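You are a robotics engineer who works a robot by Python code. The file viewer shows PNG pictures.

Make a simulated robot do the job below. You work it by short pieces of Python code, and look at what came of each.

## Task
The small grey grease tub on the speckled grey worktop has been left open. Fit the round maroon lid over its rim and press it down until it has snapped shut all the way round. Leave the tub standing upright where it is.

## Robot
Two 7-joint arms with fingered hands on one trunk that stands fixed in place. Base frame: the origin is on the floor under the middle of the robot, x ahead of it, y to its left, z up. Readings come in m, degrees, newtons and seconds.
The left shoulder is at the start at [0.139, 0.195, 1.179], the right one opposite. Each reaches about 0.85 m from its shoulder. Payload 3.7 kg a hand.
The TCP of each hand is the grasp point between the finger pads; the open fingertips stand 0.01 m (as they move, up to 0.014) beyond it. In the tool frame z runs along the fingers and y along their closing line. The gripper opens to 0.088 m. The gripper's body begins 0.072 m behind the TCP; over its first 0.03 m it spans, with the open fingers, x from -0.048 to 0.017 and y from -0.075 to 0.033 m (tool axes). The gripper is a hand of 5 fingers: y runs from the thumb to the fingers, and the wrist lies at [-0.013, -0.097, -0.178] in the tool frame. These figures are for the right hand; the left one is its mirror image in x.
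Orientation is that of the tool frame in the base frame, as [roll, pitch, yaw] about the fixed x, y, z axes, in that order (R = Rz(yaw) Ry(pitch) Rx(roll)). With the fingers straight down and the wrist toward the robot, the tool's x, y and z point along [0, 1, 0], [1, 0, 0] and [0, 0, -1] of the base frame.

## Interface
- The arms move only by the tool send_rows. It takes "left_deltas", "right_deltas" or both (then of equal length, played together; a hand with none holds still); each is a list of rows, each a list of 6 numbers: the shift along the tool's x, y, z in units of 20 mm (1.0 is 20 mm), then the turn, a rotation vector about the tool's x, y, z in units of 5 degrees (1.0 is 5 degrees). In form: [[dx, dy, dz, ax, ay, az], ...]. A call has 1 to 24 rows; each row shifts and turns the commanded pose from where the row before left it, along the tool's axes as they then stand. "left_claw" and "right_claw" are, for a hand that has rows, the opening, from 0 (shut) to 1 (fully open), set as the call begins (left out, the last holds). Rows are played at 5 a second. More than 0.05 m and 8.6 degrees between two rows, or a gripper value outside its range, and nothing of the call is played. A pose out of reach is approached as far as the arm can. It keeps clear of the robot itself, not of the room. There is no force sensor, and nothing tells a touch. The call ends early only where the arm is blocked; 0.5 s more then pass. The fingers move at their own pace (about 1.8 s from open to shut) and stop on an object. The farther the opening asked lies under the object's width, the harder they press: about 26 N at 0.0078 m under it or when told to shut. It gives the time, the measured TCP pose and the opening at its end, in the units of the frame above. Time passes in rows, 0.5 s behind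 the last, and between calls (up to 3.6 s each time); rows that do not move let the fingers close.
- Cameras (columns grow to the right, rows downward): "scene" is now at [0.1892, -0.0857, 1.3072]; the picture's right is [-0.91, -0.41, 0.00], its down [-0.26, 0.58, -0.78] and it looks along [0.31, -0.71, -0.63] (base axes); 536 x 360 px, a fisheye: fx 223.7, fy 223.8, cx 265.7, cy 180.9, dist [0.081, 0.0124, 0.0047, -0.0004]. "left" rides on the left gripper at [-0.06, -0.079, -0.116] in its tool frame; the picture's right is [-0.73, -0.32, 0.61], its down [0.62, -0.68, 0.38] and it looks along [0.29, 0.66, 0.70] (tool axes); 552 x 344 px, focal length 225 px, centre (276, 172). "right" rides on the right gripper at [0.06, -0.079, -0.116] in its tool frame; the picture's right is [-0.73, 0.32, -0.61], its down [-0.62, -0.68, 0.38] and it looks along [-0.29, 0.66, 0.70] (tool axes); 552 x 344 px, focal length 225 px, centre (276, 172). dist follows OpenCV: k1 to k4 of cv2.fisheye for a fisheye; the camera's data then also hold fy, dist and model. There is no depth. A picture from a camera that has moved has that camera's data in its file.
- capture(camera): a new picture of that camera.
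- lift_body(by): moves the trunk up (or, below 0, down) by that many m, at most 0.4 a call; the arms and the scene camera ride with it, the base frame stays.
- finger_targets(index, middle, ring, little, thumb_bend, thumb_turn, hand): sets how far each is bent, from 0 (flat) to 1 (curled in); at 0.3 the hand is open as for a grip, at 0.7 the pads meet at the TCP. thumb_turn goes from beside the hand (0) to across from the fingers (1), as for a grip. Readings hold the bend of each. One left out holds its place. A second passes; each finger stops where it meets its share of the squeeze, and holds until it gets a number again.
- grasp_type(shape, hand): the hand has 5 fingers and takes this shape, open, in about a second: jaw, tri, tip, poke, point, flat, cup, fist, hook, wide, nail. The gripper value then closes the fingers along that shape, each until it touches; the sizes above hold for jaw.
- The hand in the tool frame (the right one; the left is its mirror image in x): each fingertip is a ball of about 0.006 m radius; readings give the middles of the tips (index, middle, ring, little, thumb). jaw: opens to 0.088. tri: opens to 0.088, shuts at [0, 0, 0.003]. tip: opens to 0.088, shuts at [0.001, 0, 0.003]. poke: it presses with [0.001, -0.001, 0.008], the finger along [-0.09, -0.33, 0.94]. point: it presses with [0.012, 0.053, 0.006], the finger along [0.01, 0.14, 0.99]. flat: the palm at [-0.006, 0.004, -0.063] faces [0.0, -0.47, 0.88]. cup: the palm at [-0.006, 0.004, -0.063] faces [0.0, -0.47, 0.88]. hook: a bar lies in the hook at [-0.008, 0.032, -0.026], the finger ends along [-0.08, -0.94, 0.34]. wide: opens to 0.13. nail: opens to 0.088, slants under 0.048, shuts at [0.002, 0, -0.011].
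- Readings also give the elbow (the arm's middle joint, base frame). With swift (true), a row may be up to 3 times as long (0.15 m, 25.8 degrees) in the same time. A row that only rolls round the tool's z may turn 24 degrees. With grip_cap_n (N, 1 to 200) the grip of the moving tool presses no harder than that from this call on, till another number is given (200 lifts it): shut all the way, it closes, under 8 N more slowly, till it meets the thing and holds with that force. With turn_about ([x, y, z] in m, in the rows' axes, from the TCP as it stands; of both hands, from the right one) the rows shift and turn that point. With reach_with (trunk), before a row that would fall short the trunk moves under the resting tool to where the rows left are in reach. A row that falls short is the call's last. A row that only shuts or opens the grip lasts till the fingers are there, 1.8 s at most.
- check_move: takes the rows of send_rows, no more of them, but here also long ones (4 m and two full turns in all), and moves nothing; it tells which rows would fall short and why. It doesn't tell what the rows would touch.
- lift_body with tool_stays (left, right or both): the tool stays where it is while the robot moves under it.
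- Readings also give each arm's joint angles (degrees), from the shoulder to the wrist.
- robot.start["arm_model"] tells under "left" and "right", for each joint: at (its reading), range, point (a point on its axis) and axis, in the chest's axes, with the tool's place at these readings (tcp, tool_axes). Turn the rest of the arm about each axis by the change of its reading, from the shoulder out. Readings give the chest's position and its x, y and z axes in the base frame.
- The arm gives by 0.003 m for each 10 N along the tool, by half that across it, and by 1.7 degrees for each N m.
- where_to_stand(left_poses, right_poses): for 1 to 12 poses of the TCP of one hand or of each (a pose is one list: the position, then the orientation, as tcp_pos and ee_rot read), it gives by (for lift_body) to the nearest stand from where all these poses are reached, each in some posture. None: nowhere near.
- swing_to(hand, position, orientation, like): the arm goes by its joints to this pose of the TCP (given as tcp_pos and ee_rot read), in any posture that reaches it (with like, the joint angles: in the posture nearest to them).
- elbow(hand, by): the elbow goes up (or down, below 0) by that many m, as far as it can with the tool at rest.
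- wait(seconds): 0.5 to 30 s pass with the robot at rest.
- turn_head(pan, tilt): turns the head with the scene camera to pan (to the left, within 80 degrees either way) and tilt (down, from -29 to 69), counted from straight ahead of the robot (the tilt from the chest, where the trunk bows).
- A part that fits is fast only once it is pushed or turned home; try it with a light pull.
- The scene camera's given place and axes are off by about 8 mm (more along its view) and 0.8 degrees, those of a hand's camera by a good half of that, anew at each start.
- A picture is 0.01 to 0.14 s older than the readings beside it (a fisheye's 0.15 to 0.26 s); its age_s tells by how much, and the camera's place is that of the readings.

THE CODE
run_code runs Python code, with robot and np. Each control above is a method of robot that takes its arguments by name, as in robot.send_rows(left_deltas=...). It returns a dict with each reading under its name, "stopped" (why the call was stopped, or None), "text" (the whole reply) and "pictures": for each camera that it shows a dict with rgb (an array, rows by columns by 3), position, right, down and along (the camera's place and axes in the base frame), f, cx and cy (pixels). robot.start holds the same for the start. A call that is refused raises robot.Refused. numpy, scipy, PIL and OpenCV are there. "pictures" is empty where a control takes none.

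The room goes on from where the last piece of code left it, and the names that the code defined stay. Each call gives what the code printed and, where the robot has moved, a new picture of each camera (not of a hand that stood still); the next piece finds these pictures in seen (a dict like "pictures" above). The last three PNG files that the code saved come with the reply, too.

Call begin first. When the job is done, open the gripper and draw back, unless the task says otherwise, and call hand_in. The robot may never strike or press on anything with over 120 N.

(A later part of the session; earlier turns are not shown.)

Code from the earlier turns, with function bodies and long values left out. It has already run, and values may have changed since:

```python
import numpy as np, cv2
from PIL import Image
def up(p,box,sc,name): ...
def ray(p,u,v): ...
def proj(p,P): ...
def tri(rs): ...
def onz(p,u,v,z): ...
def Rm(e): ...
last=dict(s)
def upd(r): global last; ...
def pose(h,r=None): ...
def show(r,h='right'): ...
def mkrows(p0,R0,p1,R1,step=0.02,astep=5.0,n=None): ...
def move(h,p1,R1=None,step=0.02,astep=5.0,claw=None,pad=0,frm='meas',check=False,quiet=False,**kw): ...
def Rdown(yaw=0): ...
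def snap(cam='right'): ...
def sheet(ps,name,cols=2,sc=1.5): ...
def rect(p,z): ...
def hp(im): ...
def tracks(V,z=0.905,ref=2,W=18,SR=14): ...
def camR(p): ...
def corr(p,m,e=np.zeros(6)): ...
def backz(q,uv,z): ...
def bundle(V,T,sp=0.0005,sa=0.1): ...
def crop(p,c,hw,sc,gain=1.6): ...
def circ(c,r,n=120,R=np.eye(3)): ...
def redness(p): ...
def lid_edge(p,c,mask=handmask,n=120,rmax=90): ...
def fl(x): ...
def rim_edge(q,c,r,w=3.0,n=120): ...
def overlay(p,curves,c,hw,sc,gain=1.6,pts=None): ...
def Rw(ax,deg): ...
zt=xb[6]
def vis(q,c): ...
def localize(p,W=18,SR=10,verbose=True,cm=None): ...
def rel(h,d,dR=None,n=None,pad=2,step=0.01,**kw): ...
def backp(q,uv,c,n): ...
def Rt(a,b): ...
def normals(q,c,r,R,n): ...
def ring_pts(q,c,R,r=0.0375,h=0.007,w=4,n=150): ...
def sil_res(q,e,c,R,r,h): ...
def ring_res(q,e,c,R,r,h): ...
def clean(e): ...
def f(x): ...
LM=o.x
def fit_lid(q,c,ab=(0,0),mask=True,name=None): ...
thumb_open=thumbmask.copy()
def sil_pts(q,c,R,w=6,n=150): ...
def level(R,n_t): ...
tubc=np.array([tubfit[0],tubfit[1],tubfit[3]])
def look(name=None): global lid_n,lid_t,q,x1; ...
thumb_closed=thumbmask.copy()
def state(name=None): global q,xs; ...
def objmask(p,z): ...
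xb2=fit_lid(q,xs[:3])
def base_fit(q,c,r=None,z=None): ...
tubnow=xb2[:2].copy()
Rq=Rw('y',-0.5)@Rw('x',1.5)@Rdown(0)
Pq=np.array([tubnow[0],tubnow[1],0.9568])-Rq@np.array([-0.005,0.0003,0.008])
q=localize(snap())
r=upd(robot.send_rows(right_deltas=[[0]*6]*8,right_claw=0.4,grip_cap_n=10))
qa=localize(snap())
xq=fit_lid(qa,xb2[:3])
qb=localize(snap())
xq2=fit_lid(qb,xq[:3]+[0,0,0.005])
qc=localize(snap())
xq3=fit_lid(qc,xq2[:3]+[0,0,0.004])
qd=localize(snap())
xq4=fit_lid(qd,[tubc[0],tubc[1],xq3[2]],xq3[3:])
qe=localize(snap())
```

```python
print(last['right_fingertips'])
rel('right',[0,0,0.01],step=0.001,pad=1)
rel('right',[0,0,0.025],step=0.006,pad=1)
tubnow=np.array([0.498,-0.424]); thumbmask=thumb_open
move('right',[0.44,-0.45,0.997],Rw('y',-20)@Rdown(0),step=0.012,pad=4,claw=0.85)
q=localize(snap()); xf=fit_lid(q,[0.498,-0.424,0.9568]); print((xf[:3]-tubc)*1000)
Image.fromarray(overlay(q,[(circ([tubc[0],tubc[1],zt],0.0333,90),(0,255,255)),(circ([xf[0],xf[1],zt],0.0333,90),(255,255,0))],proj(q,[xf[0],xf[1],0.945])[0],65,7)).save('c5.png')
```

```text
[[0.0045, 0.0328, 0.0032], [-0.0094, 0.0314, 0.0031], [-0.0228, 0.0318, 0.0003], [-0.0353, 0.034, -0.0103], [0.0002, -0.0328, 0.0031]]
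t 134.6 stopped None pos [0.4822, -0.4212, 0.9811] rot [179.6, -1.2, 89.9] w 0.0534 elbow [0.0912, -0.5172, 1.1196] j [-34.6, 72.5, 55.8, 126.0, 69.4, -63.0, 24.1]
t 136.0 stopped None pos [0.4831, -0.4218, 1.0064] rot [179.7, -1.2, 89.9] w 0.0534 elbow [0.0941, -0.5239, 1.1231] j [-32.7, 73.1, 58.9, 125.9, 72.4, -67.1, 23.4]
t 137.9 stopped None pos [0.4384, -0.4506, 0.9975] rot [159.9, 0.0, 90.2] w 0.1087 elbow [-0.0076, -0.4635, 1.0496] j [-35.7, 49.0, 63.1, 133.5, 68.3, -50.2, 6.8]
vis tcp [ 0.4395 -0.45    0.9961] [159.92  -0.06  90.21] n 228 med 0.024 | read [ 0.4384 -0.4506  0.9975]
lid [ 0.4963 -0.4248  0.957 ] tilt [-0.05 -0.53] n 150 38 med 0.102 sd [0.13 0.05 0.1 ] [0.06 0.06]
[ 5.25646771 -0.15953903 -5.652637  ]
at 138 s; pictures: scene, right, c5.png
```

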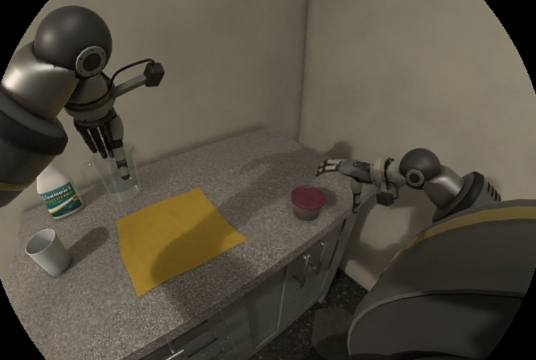

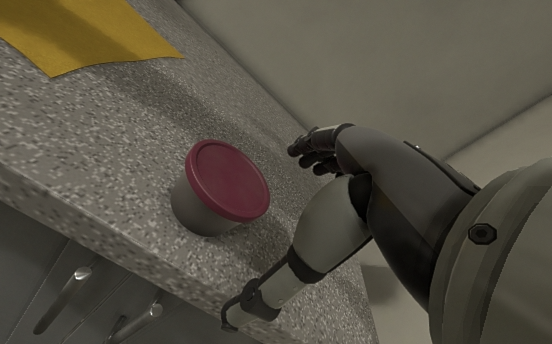

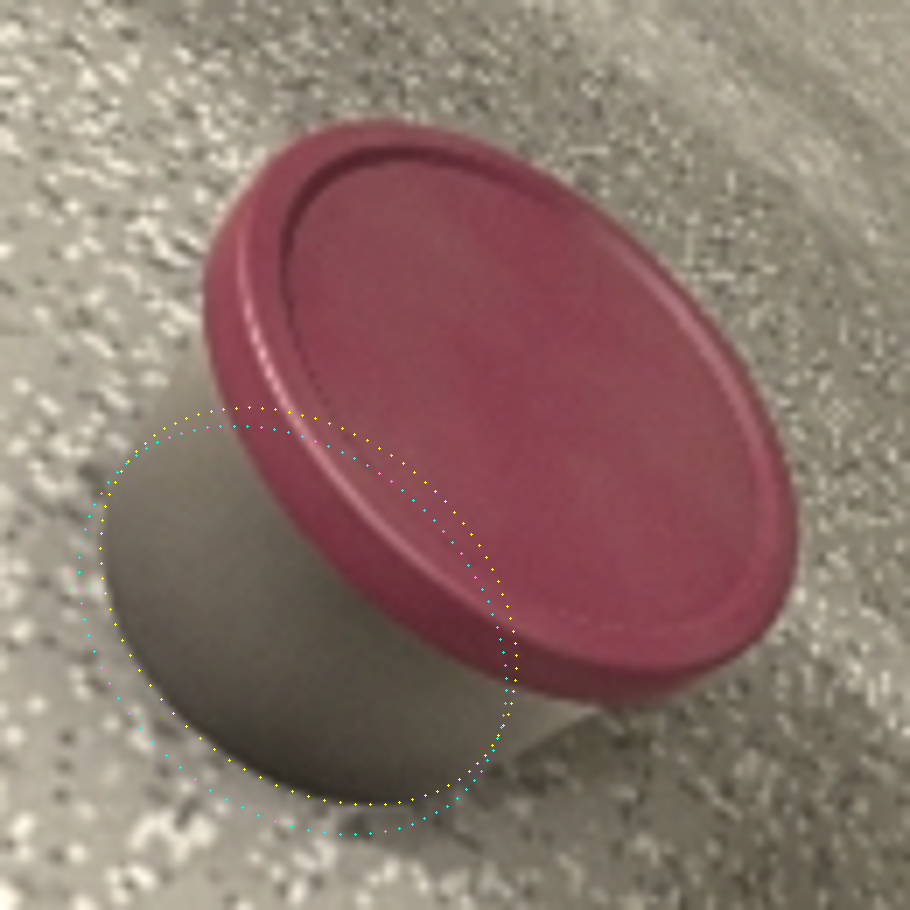

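```python
tubnow=xf[:2].copy()
r=upd(robot.send_rows(right_deltas=[[0]*6]*2,right_claw=0.85,grip_cap_n=200))
move('right',[0.46,-0.43,1.01],Rdown(0),step=0.012,pad=0)
r=upd(robot.grasp_type(shape='jaw',hand='right'))
r=upd(robot.send_rows(right_deltas=[[0]*6]*2,right_claw=0.63)); print(r['right_grip_width'],r['right_fingertips'])
def rimpress(yaw,depth=0.011):
    global tubnow
    R=Rdown(yaw); Pc=np.array([tubnow[0],tubnow[1],0.9655+0.006])-R@np.array([-0.002,0,0.003])
    t=move('right',Pc+[0,0,0.02],R,check=True); print(t.split('\n')[0])
    if not t.startswith('every'): return
    move('right',Pc+[0,0,0.02],R,step=0.01,pad=3)
    q=localize(snap())
    rel('right',Pc+[0,0,0.004]-q['T'][0],step=0.005,pad=3); q=localize(snap())
    rel('right',[0,0,Pc[2]-depth-q['T'][0][2]],step=0.001,pad=4); qp=localize(snap())
    print('F~',(qp['T'][0][2]-(Pc[2]-depth))/0.0003,last['right_fingertips'])
    rel('right',[0,0,depth+0.004],step=0.0007,pad=0)
    rel('right',[0,0,0.02],step=0.005,pad=2); q2=localize(snap())
    Image.fromarray(np.hstack([overlay(qq,[(circ([tubnow[0],tubnow[1],0.9648],LM[2],90),(0,255,0))],(258,225),85,4) for qq in (qp,q2)])).save('rp%d.png'%yaw)
rimpress(0)
```

```text
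t 140.4 stopped None pos [0.4597, -0.4308, 1.0101] rot [179.9, -0.2, 90.1] w 0.1087 elbow [0.0727, -0.5163, 1.1124] j [-35.9, 69.0, 64.9, 128.4, 73.7, -69.7, 20.3]
0.0555 [[0.0044, 0.0323, 0.0026], [-0.0087, 0.0344, 0.0034], [-0.0228, 0.0352, -0.0003], [-0.0352, 0.034, -0.0098], [-0.0002, -0.0337, 0.0034]]
every row is in reach
t 144.4 stopped None pos [0.4976, -0.4221, 0.993] rot [-179.8, 0.2, 90.1] w 0.0556 elbow [0.1103, -0.527, 1.1324] j [-36.0, 76.7, 58.4, 124.2, 70.6, -63.8, 25.2]
vis tcp [ 0.497  -0.4218  0.9929] [-179.8     0.17   90.13] n 242 med 0.017 | read [ 0.4975 -0.4221  0.9931]
t 146.4 stopped None pos [0.497, -0.422, 0.9789] rot [-179.7, 0.2, 90.1] w 0.0556 elbow [0.1072, -0.5269, 1.1366] j [-36.7, 76.7, 55.4, 123.8, 68.5, -61.2, 25.8]
vis tcp [ 0.4962 -0.4217  0.9793] [-179.79    0.17   90.13] n 235 med 0.017 | read [ 0.4968 -0.4219  0.9792]
t 151.4 stopped None pos [0.4973, -0.4224, 0.9748] rot [179.7, 0.2, 90.2] w 0.0537 elbow [0.1072, -0.5269, 1.1366] j [-36.8, 76.8, 54.2, 123.4, 67.7, -59.5, 25.9]
vis tcp [ 0.4976 -0.422   0.9746] [179.4    0.24  90.22] n 231 med 0.016 | read [ 0.4973 -0.4224  0.9748]
F~ 36.873499026510345 [[0.0044, 0.0323, 0.0026], [-0.0097, 0.0332, 0.0031], [-0.0228, 0.0352, -0.0003], [-0.0352, 0.034, -0.0098], [0.0005, -0.036, 0.0017]]
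t 156.4 stopped None pos [0.4951, -0.4233, 0.9799] rot [-179.8, 0.1, 90.0] w 0.0554 elbow [0.106, -0.5255, 1.137] j [-36.1, 76.3, 55.0, 123.8, 68.5, -61.3, 25.4]
t 157.9 stopped None pos [0.4964, -0.4235, 1.0] rot [-179.8, 0.1, 90.1] w 0.0554 elbow [0.1049, -0.5239, 1.1313] j [-34.4, 76.5, 57.3, 123.9, 70.9, -64.7, 24.6]
vis tcp [ 0.4952 -0.4232  0.9985] [-179.8     0.18   90.13] n 247 med 0.016 | read [ 0.4964 -0.4235  0.9997]
at 158 s; pictures: scene, right, rp0.png
```

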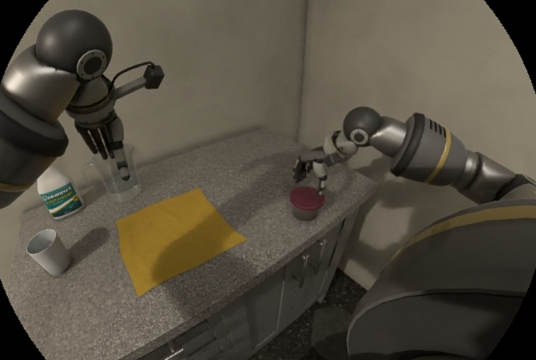

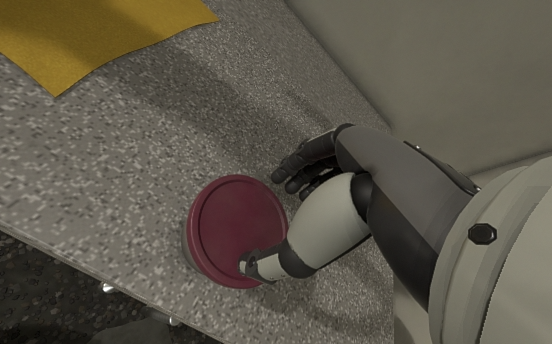

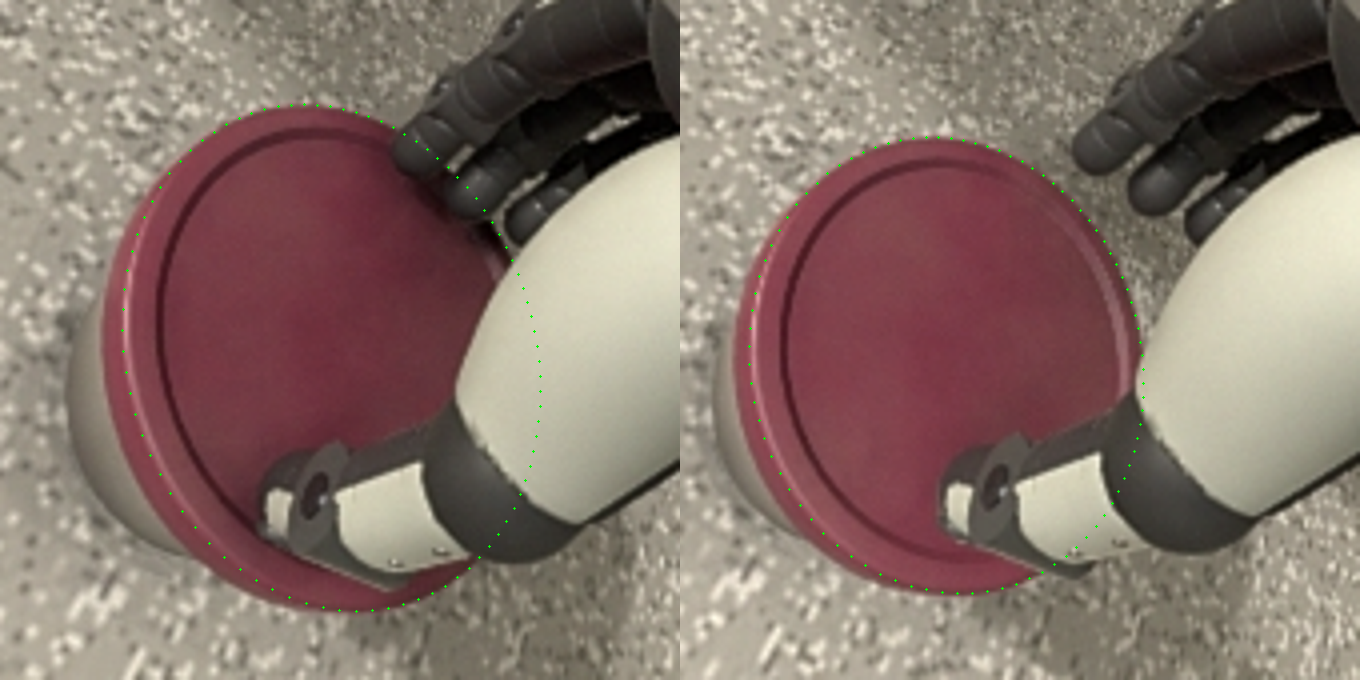

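```python
rimpress(60)
```

```text
every row is in reach
t 161.5 stopped None pos [0.4934, -0.4231, 0.9934] rot [179.8, 0.4, 149.7] w 0.0554 elbow [0.1477, -0.5282, 1.1604] j [-29.0, 84.9, 48.1, 102.3, 117.0, -69.6, -56.3]
vis tcp [ 0.4952 -0.4238  0.9934] [179.71   0.21 149.77] n 76 med 0.03 | read [ 0.4934 -0.4231  0.9934]
t 163.3 stopped None pos [0.4943, -0.4219, 0.9793] rot [179.8, 0.4, 149.6] w 0.0554 elbow [0.1461, -0.5293, 1.1595] j [-29.7, 84.8, 46.3, 102.2, 117.0, -67.5, -57.6]
vis tcp [ 0.4951 -0.4236  0.9789] [179.72   0.19 149.76] n 60 med 0.022 | read [ 0.4943 -0.4219  0.9793]
t 168.0 stopped None pos [0.4943, -0.421, 0.9752] rot [179.6, 0.6, 149.8] w 0.0555 elbow [0.1468, -0.5258, 1.1592] j [-29.9, 85.3, 45.3, 101.9, 117.3, -66.3, -58.4]
vis tcp [ 0.4956 -0.4227  0.9747] [179.74   0.47 149.82] n 59 med 0.022 | read [ 0.4943 -0.4213  0.9753]
F~ 37.25373420788899 [[0.0052, 0.0329, 0.0027], [-0.0089, 0.0341, 0.0029], [-0.0228, 0.0352, -0.0003], [-0.0352, 0.034, -0.0098], [0.0006, -0.0348, 0.0021]]
t 173.1 stopped None pos [0.4937, -0.4229, 0.9777] rot [180.0, 0.0, 149.7] w 0.0551 elbow [0.1465, -0.5263, 1.1599] j [-29.2, 85.0, 45.5, 102.1, 117.0, -67.6, -57.5]
t 174.6 stopped None pos [0.4934, -0.4228, 0.9985] rot [180.0, 0.0, 149.7] w 0.0551 elbow [0.1466, -0.5282, 1.1605] j [-27.3, 85.0, 47.3, 102.1, 117.0, -70.7, -55.6]
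vis tcp [ 0.4948 -0.424   0.9973] [179.99  -0.2  149.83] n 75 med 0.027 | read [ 0.4934 -0.4228  0.9984]
at 175 s; pictures: scene, right, rp60.png
```

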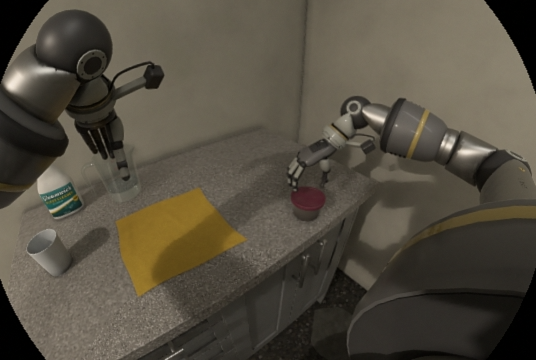

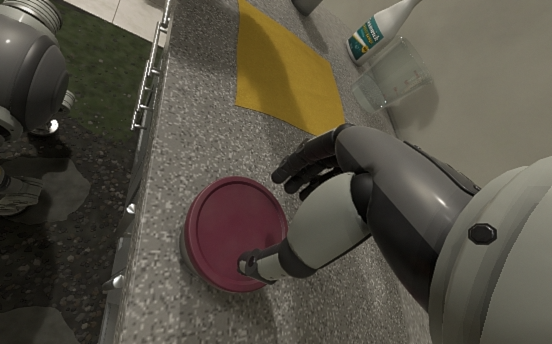

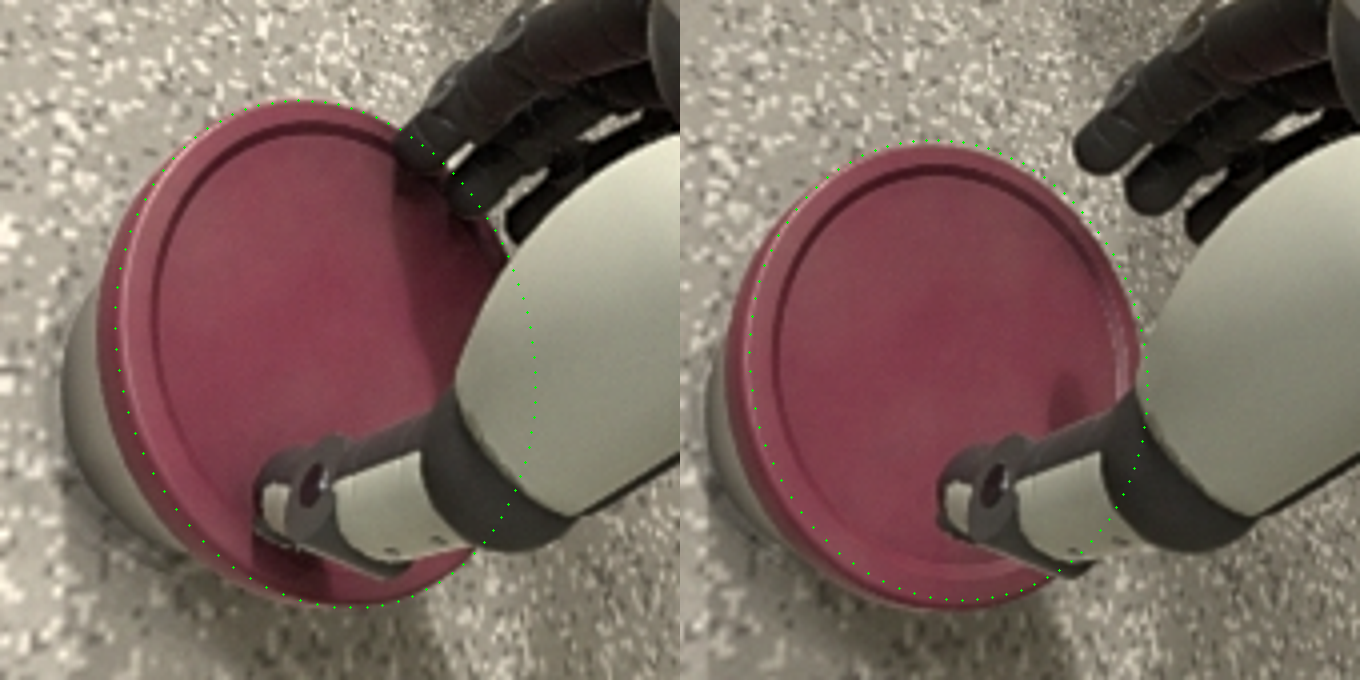

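```python
move('right',[0.496,-0.424,1.0],Rdown(0),pad=0)
print(move('right',[0.496,-0.426,0.995],Rdown(-60),check=True))
tubnow=tubnow+[-0.0005,-0.0005]
rimpress(-60)
```

```text
t 178.0 stopped None pos [0.496, -0.4221, 0.9996] rot [179.8, -0.1, 90.2] w 0.0551 elbow [0.1071, -0.5228, 1.1339] j [-34.9, 76.4, 57.5, 123.9, 70.7, -64.0, 24.8]
every row is in reach
right fingertips at the last pose, as now bent (base frame): [[0.517, -0.454, 0.991], [0.505, -0.461, 0.991], [0.493, -0.469, 0.994], [0.482, -0.474, 1.004], [0.478, -0.397, 0.992]]
every row is in reach
t 181.3 stopped None pos [0.4963, -0.4256, 0.9931] rot [180.0, 0.2, 29.9] w 0.0551 elbow [0.1844, -0.5254, 1.1902] j [-34.5, 94.1, 48.7, 127.8, 53.8, -93.5, 101.1]
vis tcp [ 0.4971 -0.4241  0.9933] [179.92   0.13  30.  ] n 294 med 0.037 | read [ 0.4962 -0.4256  0.9933]
t 183.3 stopped None pos [0.4985, -0.4243, 0.9786] rot [179.9, 0.3, 30.0] w 0.0551 elbow [0.187, -0.5229, 1.1904] j [-37.9, 94.1, 50.0, 127.8, 52.2, -92.2, 102.3]
vis tcp [ 0.4983 -0.4233  0.9786] [179.93   0.1   30.02] n 274 med 0.041 | read [ 0.4984 -0.4242  0.9786]
t 187.8 stopped None pos [0.4983, -0.4254, 0.9746] rot [179.5, -0.2, 30.1] w 0.0562 elbow [0.1889, -0.5254, 1.1904] j [-38.3, 94.2, 49.3, 127.5, 51.2, -91.2, 102.8]
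vis tcp [ 0.4992 -0.4241  0.9749] [179.41  -0.19  30.08] n 276 med 0.04 | read [ 0.4982 -0.4252  0.9744]
F~ 37.97563101255008 [[0.0048, 0.0333, 0.0027], [-0.0103, 0.0345, 0.0029], [-0.0228, 0.0352, -0.0003], [-0.0352, 0.034, -0.0098], [0.0003, -0.0347, 0.0019]]
t 192.9 stopped None pos [0.4976, -0.4263, 0.9806] rot [-180.0, 0.2, 30.0] w 0.0549 elbow [0.1895, -0.5248, 1.1901] j [-37.2, 93.9, 49.5, 127.7, 52.3, -92.2, 102.0]
t 194.2 stopped None pos [0.4983, -0.4256, 1.0003] rot [-180.0, 0.2, 30.0] w 0.0549 elbow [0.1863, -0.5234, 1.1884] j [-34.7, 93.7, 51.0, 127.8, 54.7, -94.6, 100.0]
vis tcp [ 0.4984 -0.4248  0.9998] [179.92   0.12  30.  ] n 300 med 0.041 | read [ 0.4984 -0.4256  1.0003]
at 195 s; pictures: scene, right, rp-60.png
```

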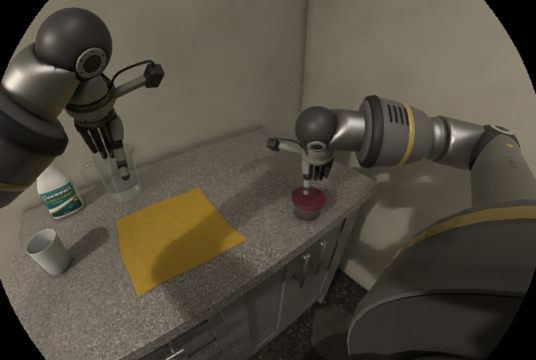

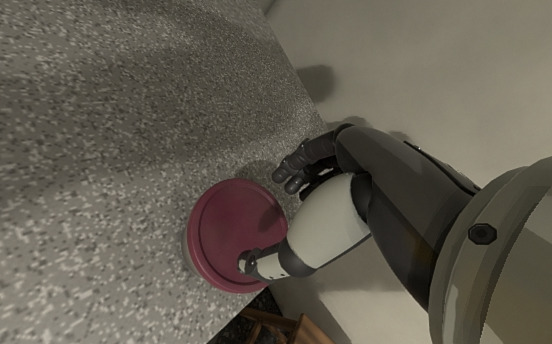

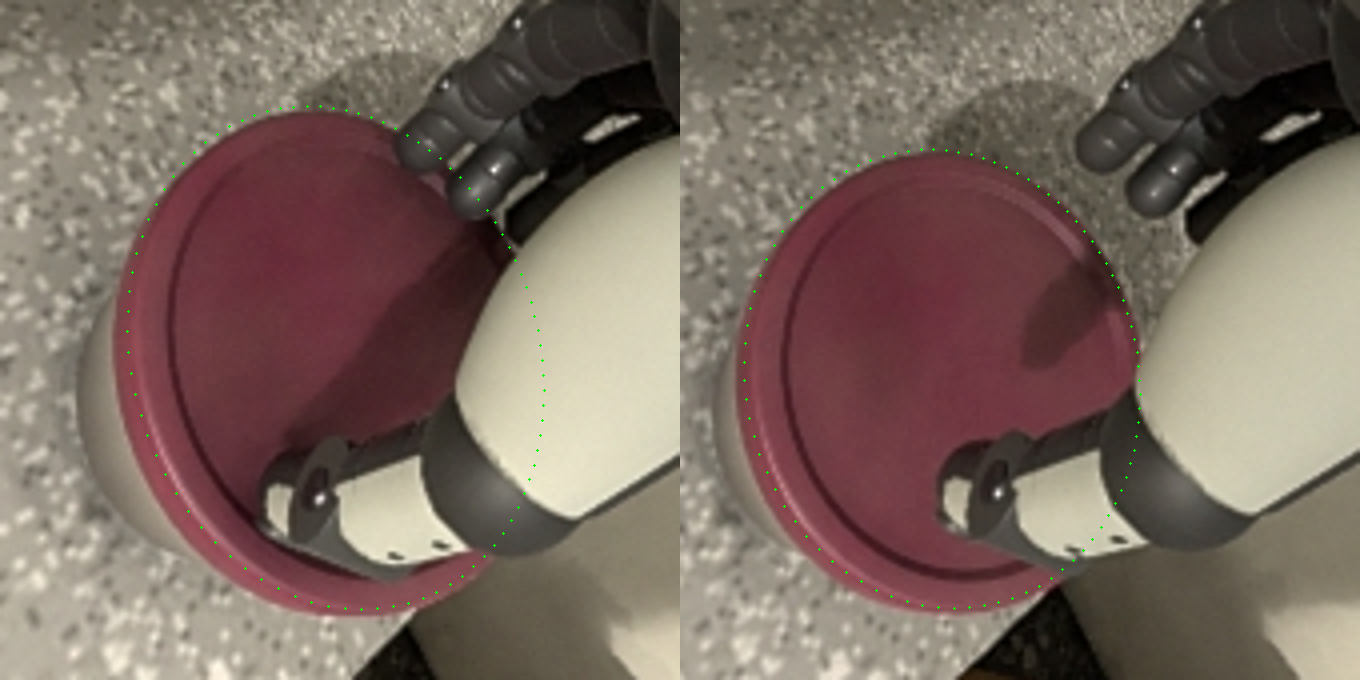

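```python
move('right',[0.49,-0.43,1.03],Rdown(-60),step=0.01,pad=0,claw=1.0)
move('right',[0.47,-0.44,1.03],Rdown(0),pad=0)
move('right',[0.44,-0.45,1.003],Rw('y',-20)@Rdown(0),step=0.012,pad=4)
thumbmask=thumb_closed
q=localize(snap()); xf=fit_lid(q,[0.496,-0.425,0.9568]); print((xf[:3]-tubc)*1000)
Image.fromarray(overlay(q,[(circ([tubc[0],tubc[1],zt],0.0333,90),(0,255,255))],proj(q,[xf[0],xf[1],0.945])[0],65,7)).save('f1.png')
move('right',[0.42,-0.47,1.08],Rdown(0),pad=0)
move('right',[0.36,-0.50,1.15],Rdown(0),pad=2)
r=upd(robot.wait(seconds=2)); show(r)
```

```text
t 195.9 stopped None pos [0.4896, -0.4322, 1.0307] rot [-180.0, 0.1, 30.0] w 0.0876 elbow [0.1794, -0.5277, 1.1901] j [-30.5, 91.6, 53.5, 128.5, 57.3, -98.9, 95.7]
t 198.8 stopped None pos [0.4691, -0.4374, 1.0286] rot [179.8, 0.0, 90.0] w 0.0876 elbow [0.0856, -0.5189, 1.1139] j [-30.2, 71.0, 62.1, 125.4, 75.0, -72.6, 19.1]
t 200.4 stopped None pos [0.4411, -0.4493, 1.0034] rot [160.2, 0.3, 90.0] w 0.0876 elbow [-0.0032, -0.4615, 1.0373] j [-32.0, 48.8, 62.3, 133.5, 67.9, -54.0, 6.6]
vis tcp [ 0.4411 -0.4503  1.0025] [160.21   0.22  89.97] n 241 med 0.027 | read [ 0.4411 -0.4493  1.0035]
lid [ 0.495  -0.426   0.9568] tilt [-0.01 -0.57] n 150 40 med 0.115 sd [0.14 0.04 0.11] [0.07 0.07]
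[ 3.94348791 -1.41541454 -5.78564683]
t 202.4 stopped None pos [0.4189, -0.4718, 1.0798] rot [179.7, -0.4, 89.9] w 0.0876 elbow [0.0543, -0.5106, 1.1044] j [-33.2, 64.8, 79.8, 124.7, 84.8, -83.3, 10.1]
t 203.8 stopped None pos [0.3598, -0.4993, 1.1497] rot [179.9, -0.1, 90.0] w 0.0876 elbow [0.0516, -0.5088, 1.1043] j [-29.4, 64.6, 93.8, 120.2, 92.5, -99.6, 4.9]
t 205.8 stopped None pos [0.3598, -0.4994, 1.1496] rot [179.9, -0.1, 90.0] w 0.0876 elbow [0.0516, -0.5088, 1.1043] j [-29.4, 64.6, 93.8, 120.2, 92.4, -99.5, 4.9]
at 206 s; pictures: scene, right, f1.png
```

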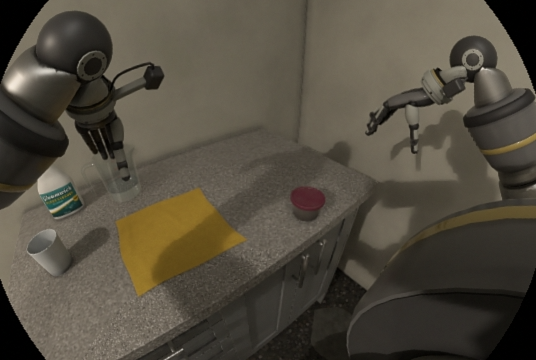

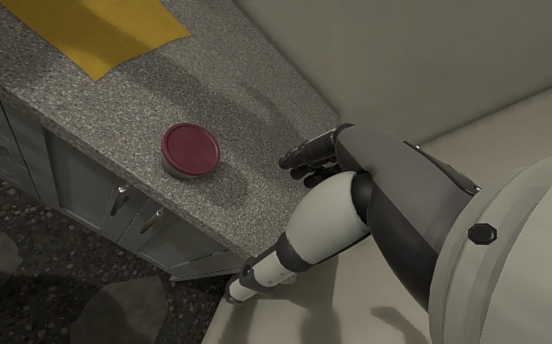

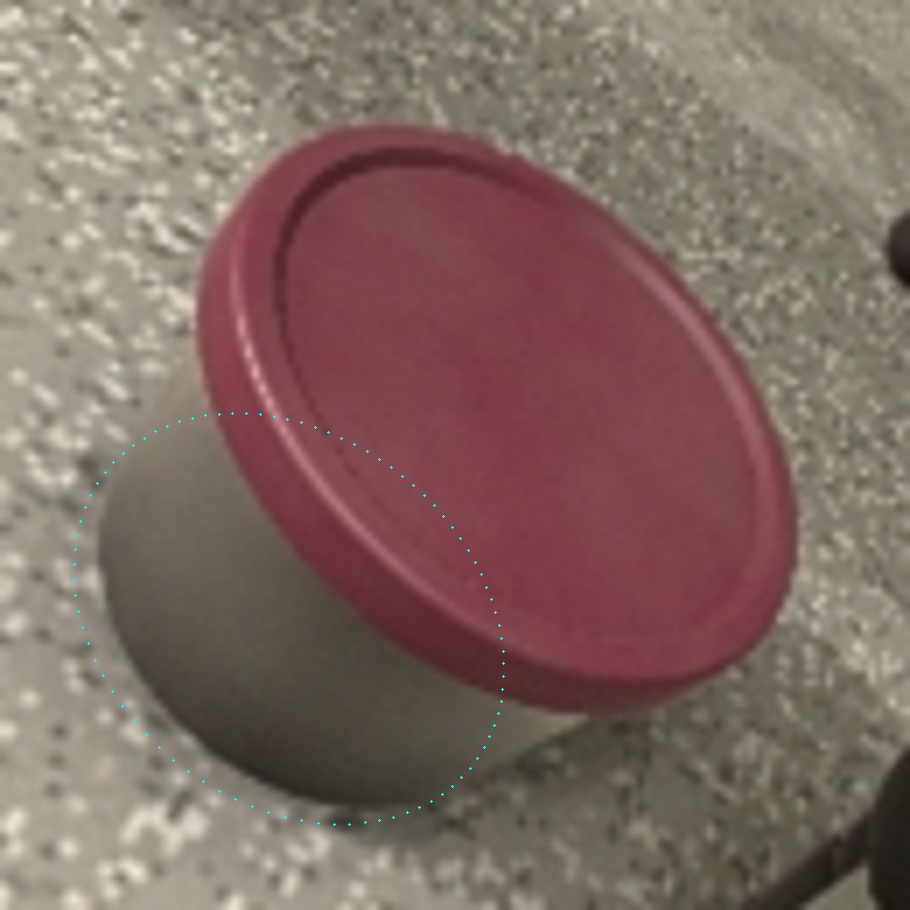

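Request:
hand_in()

```text
Handed in.
```

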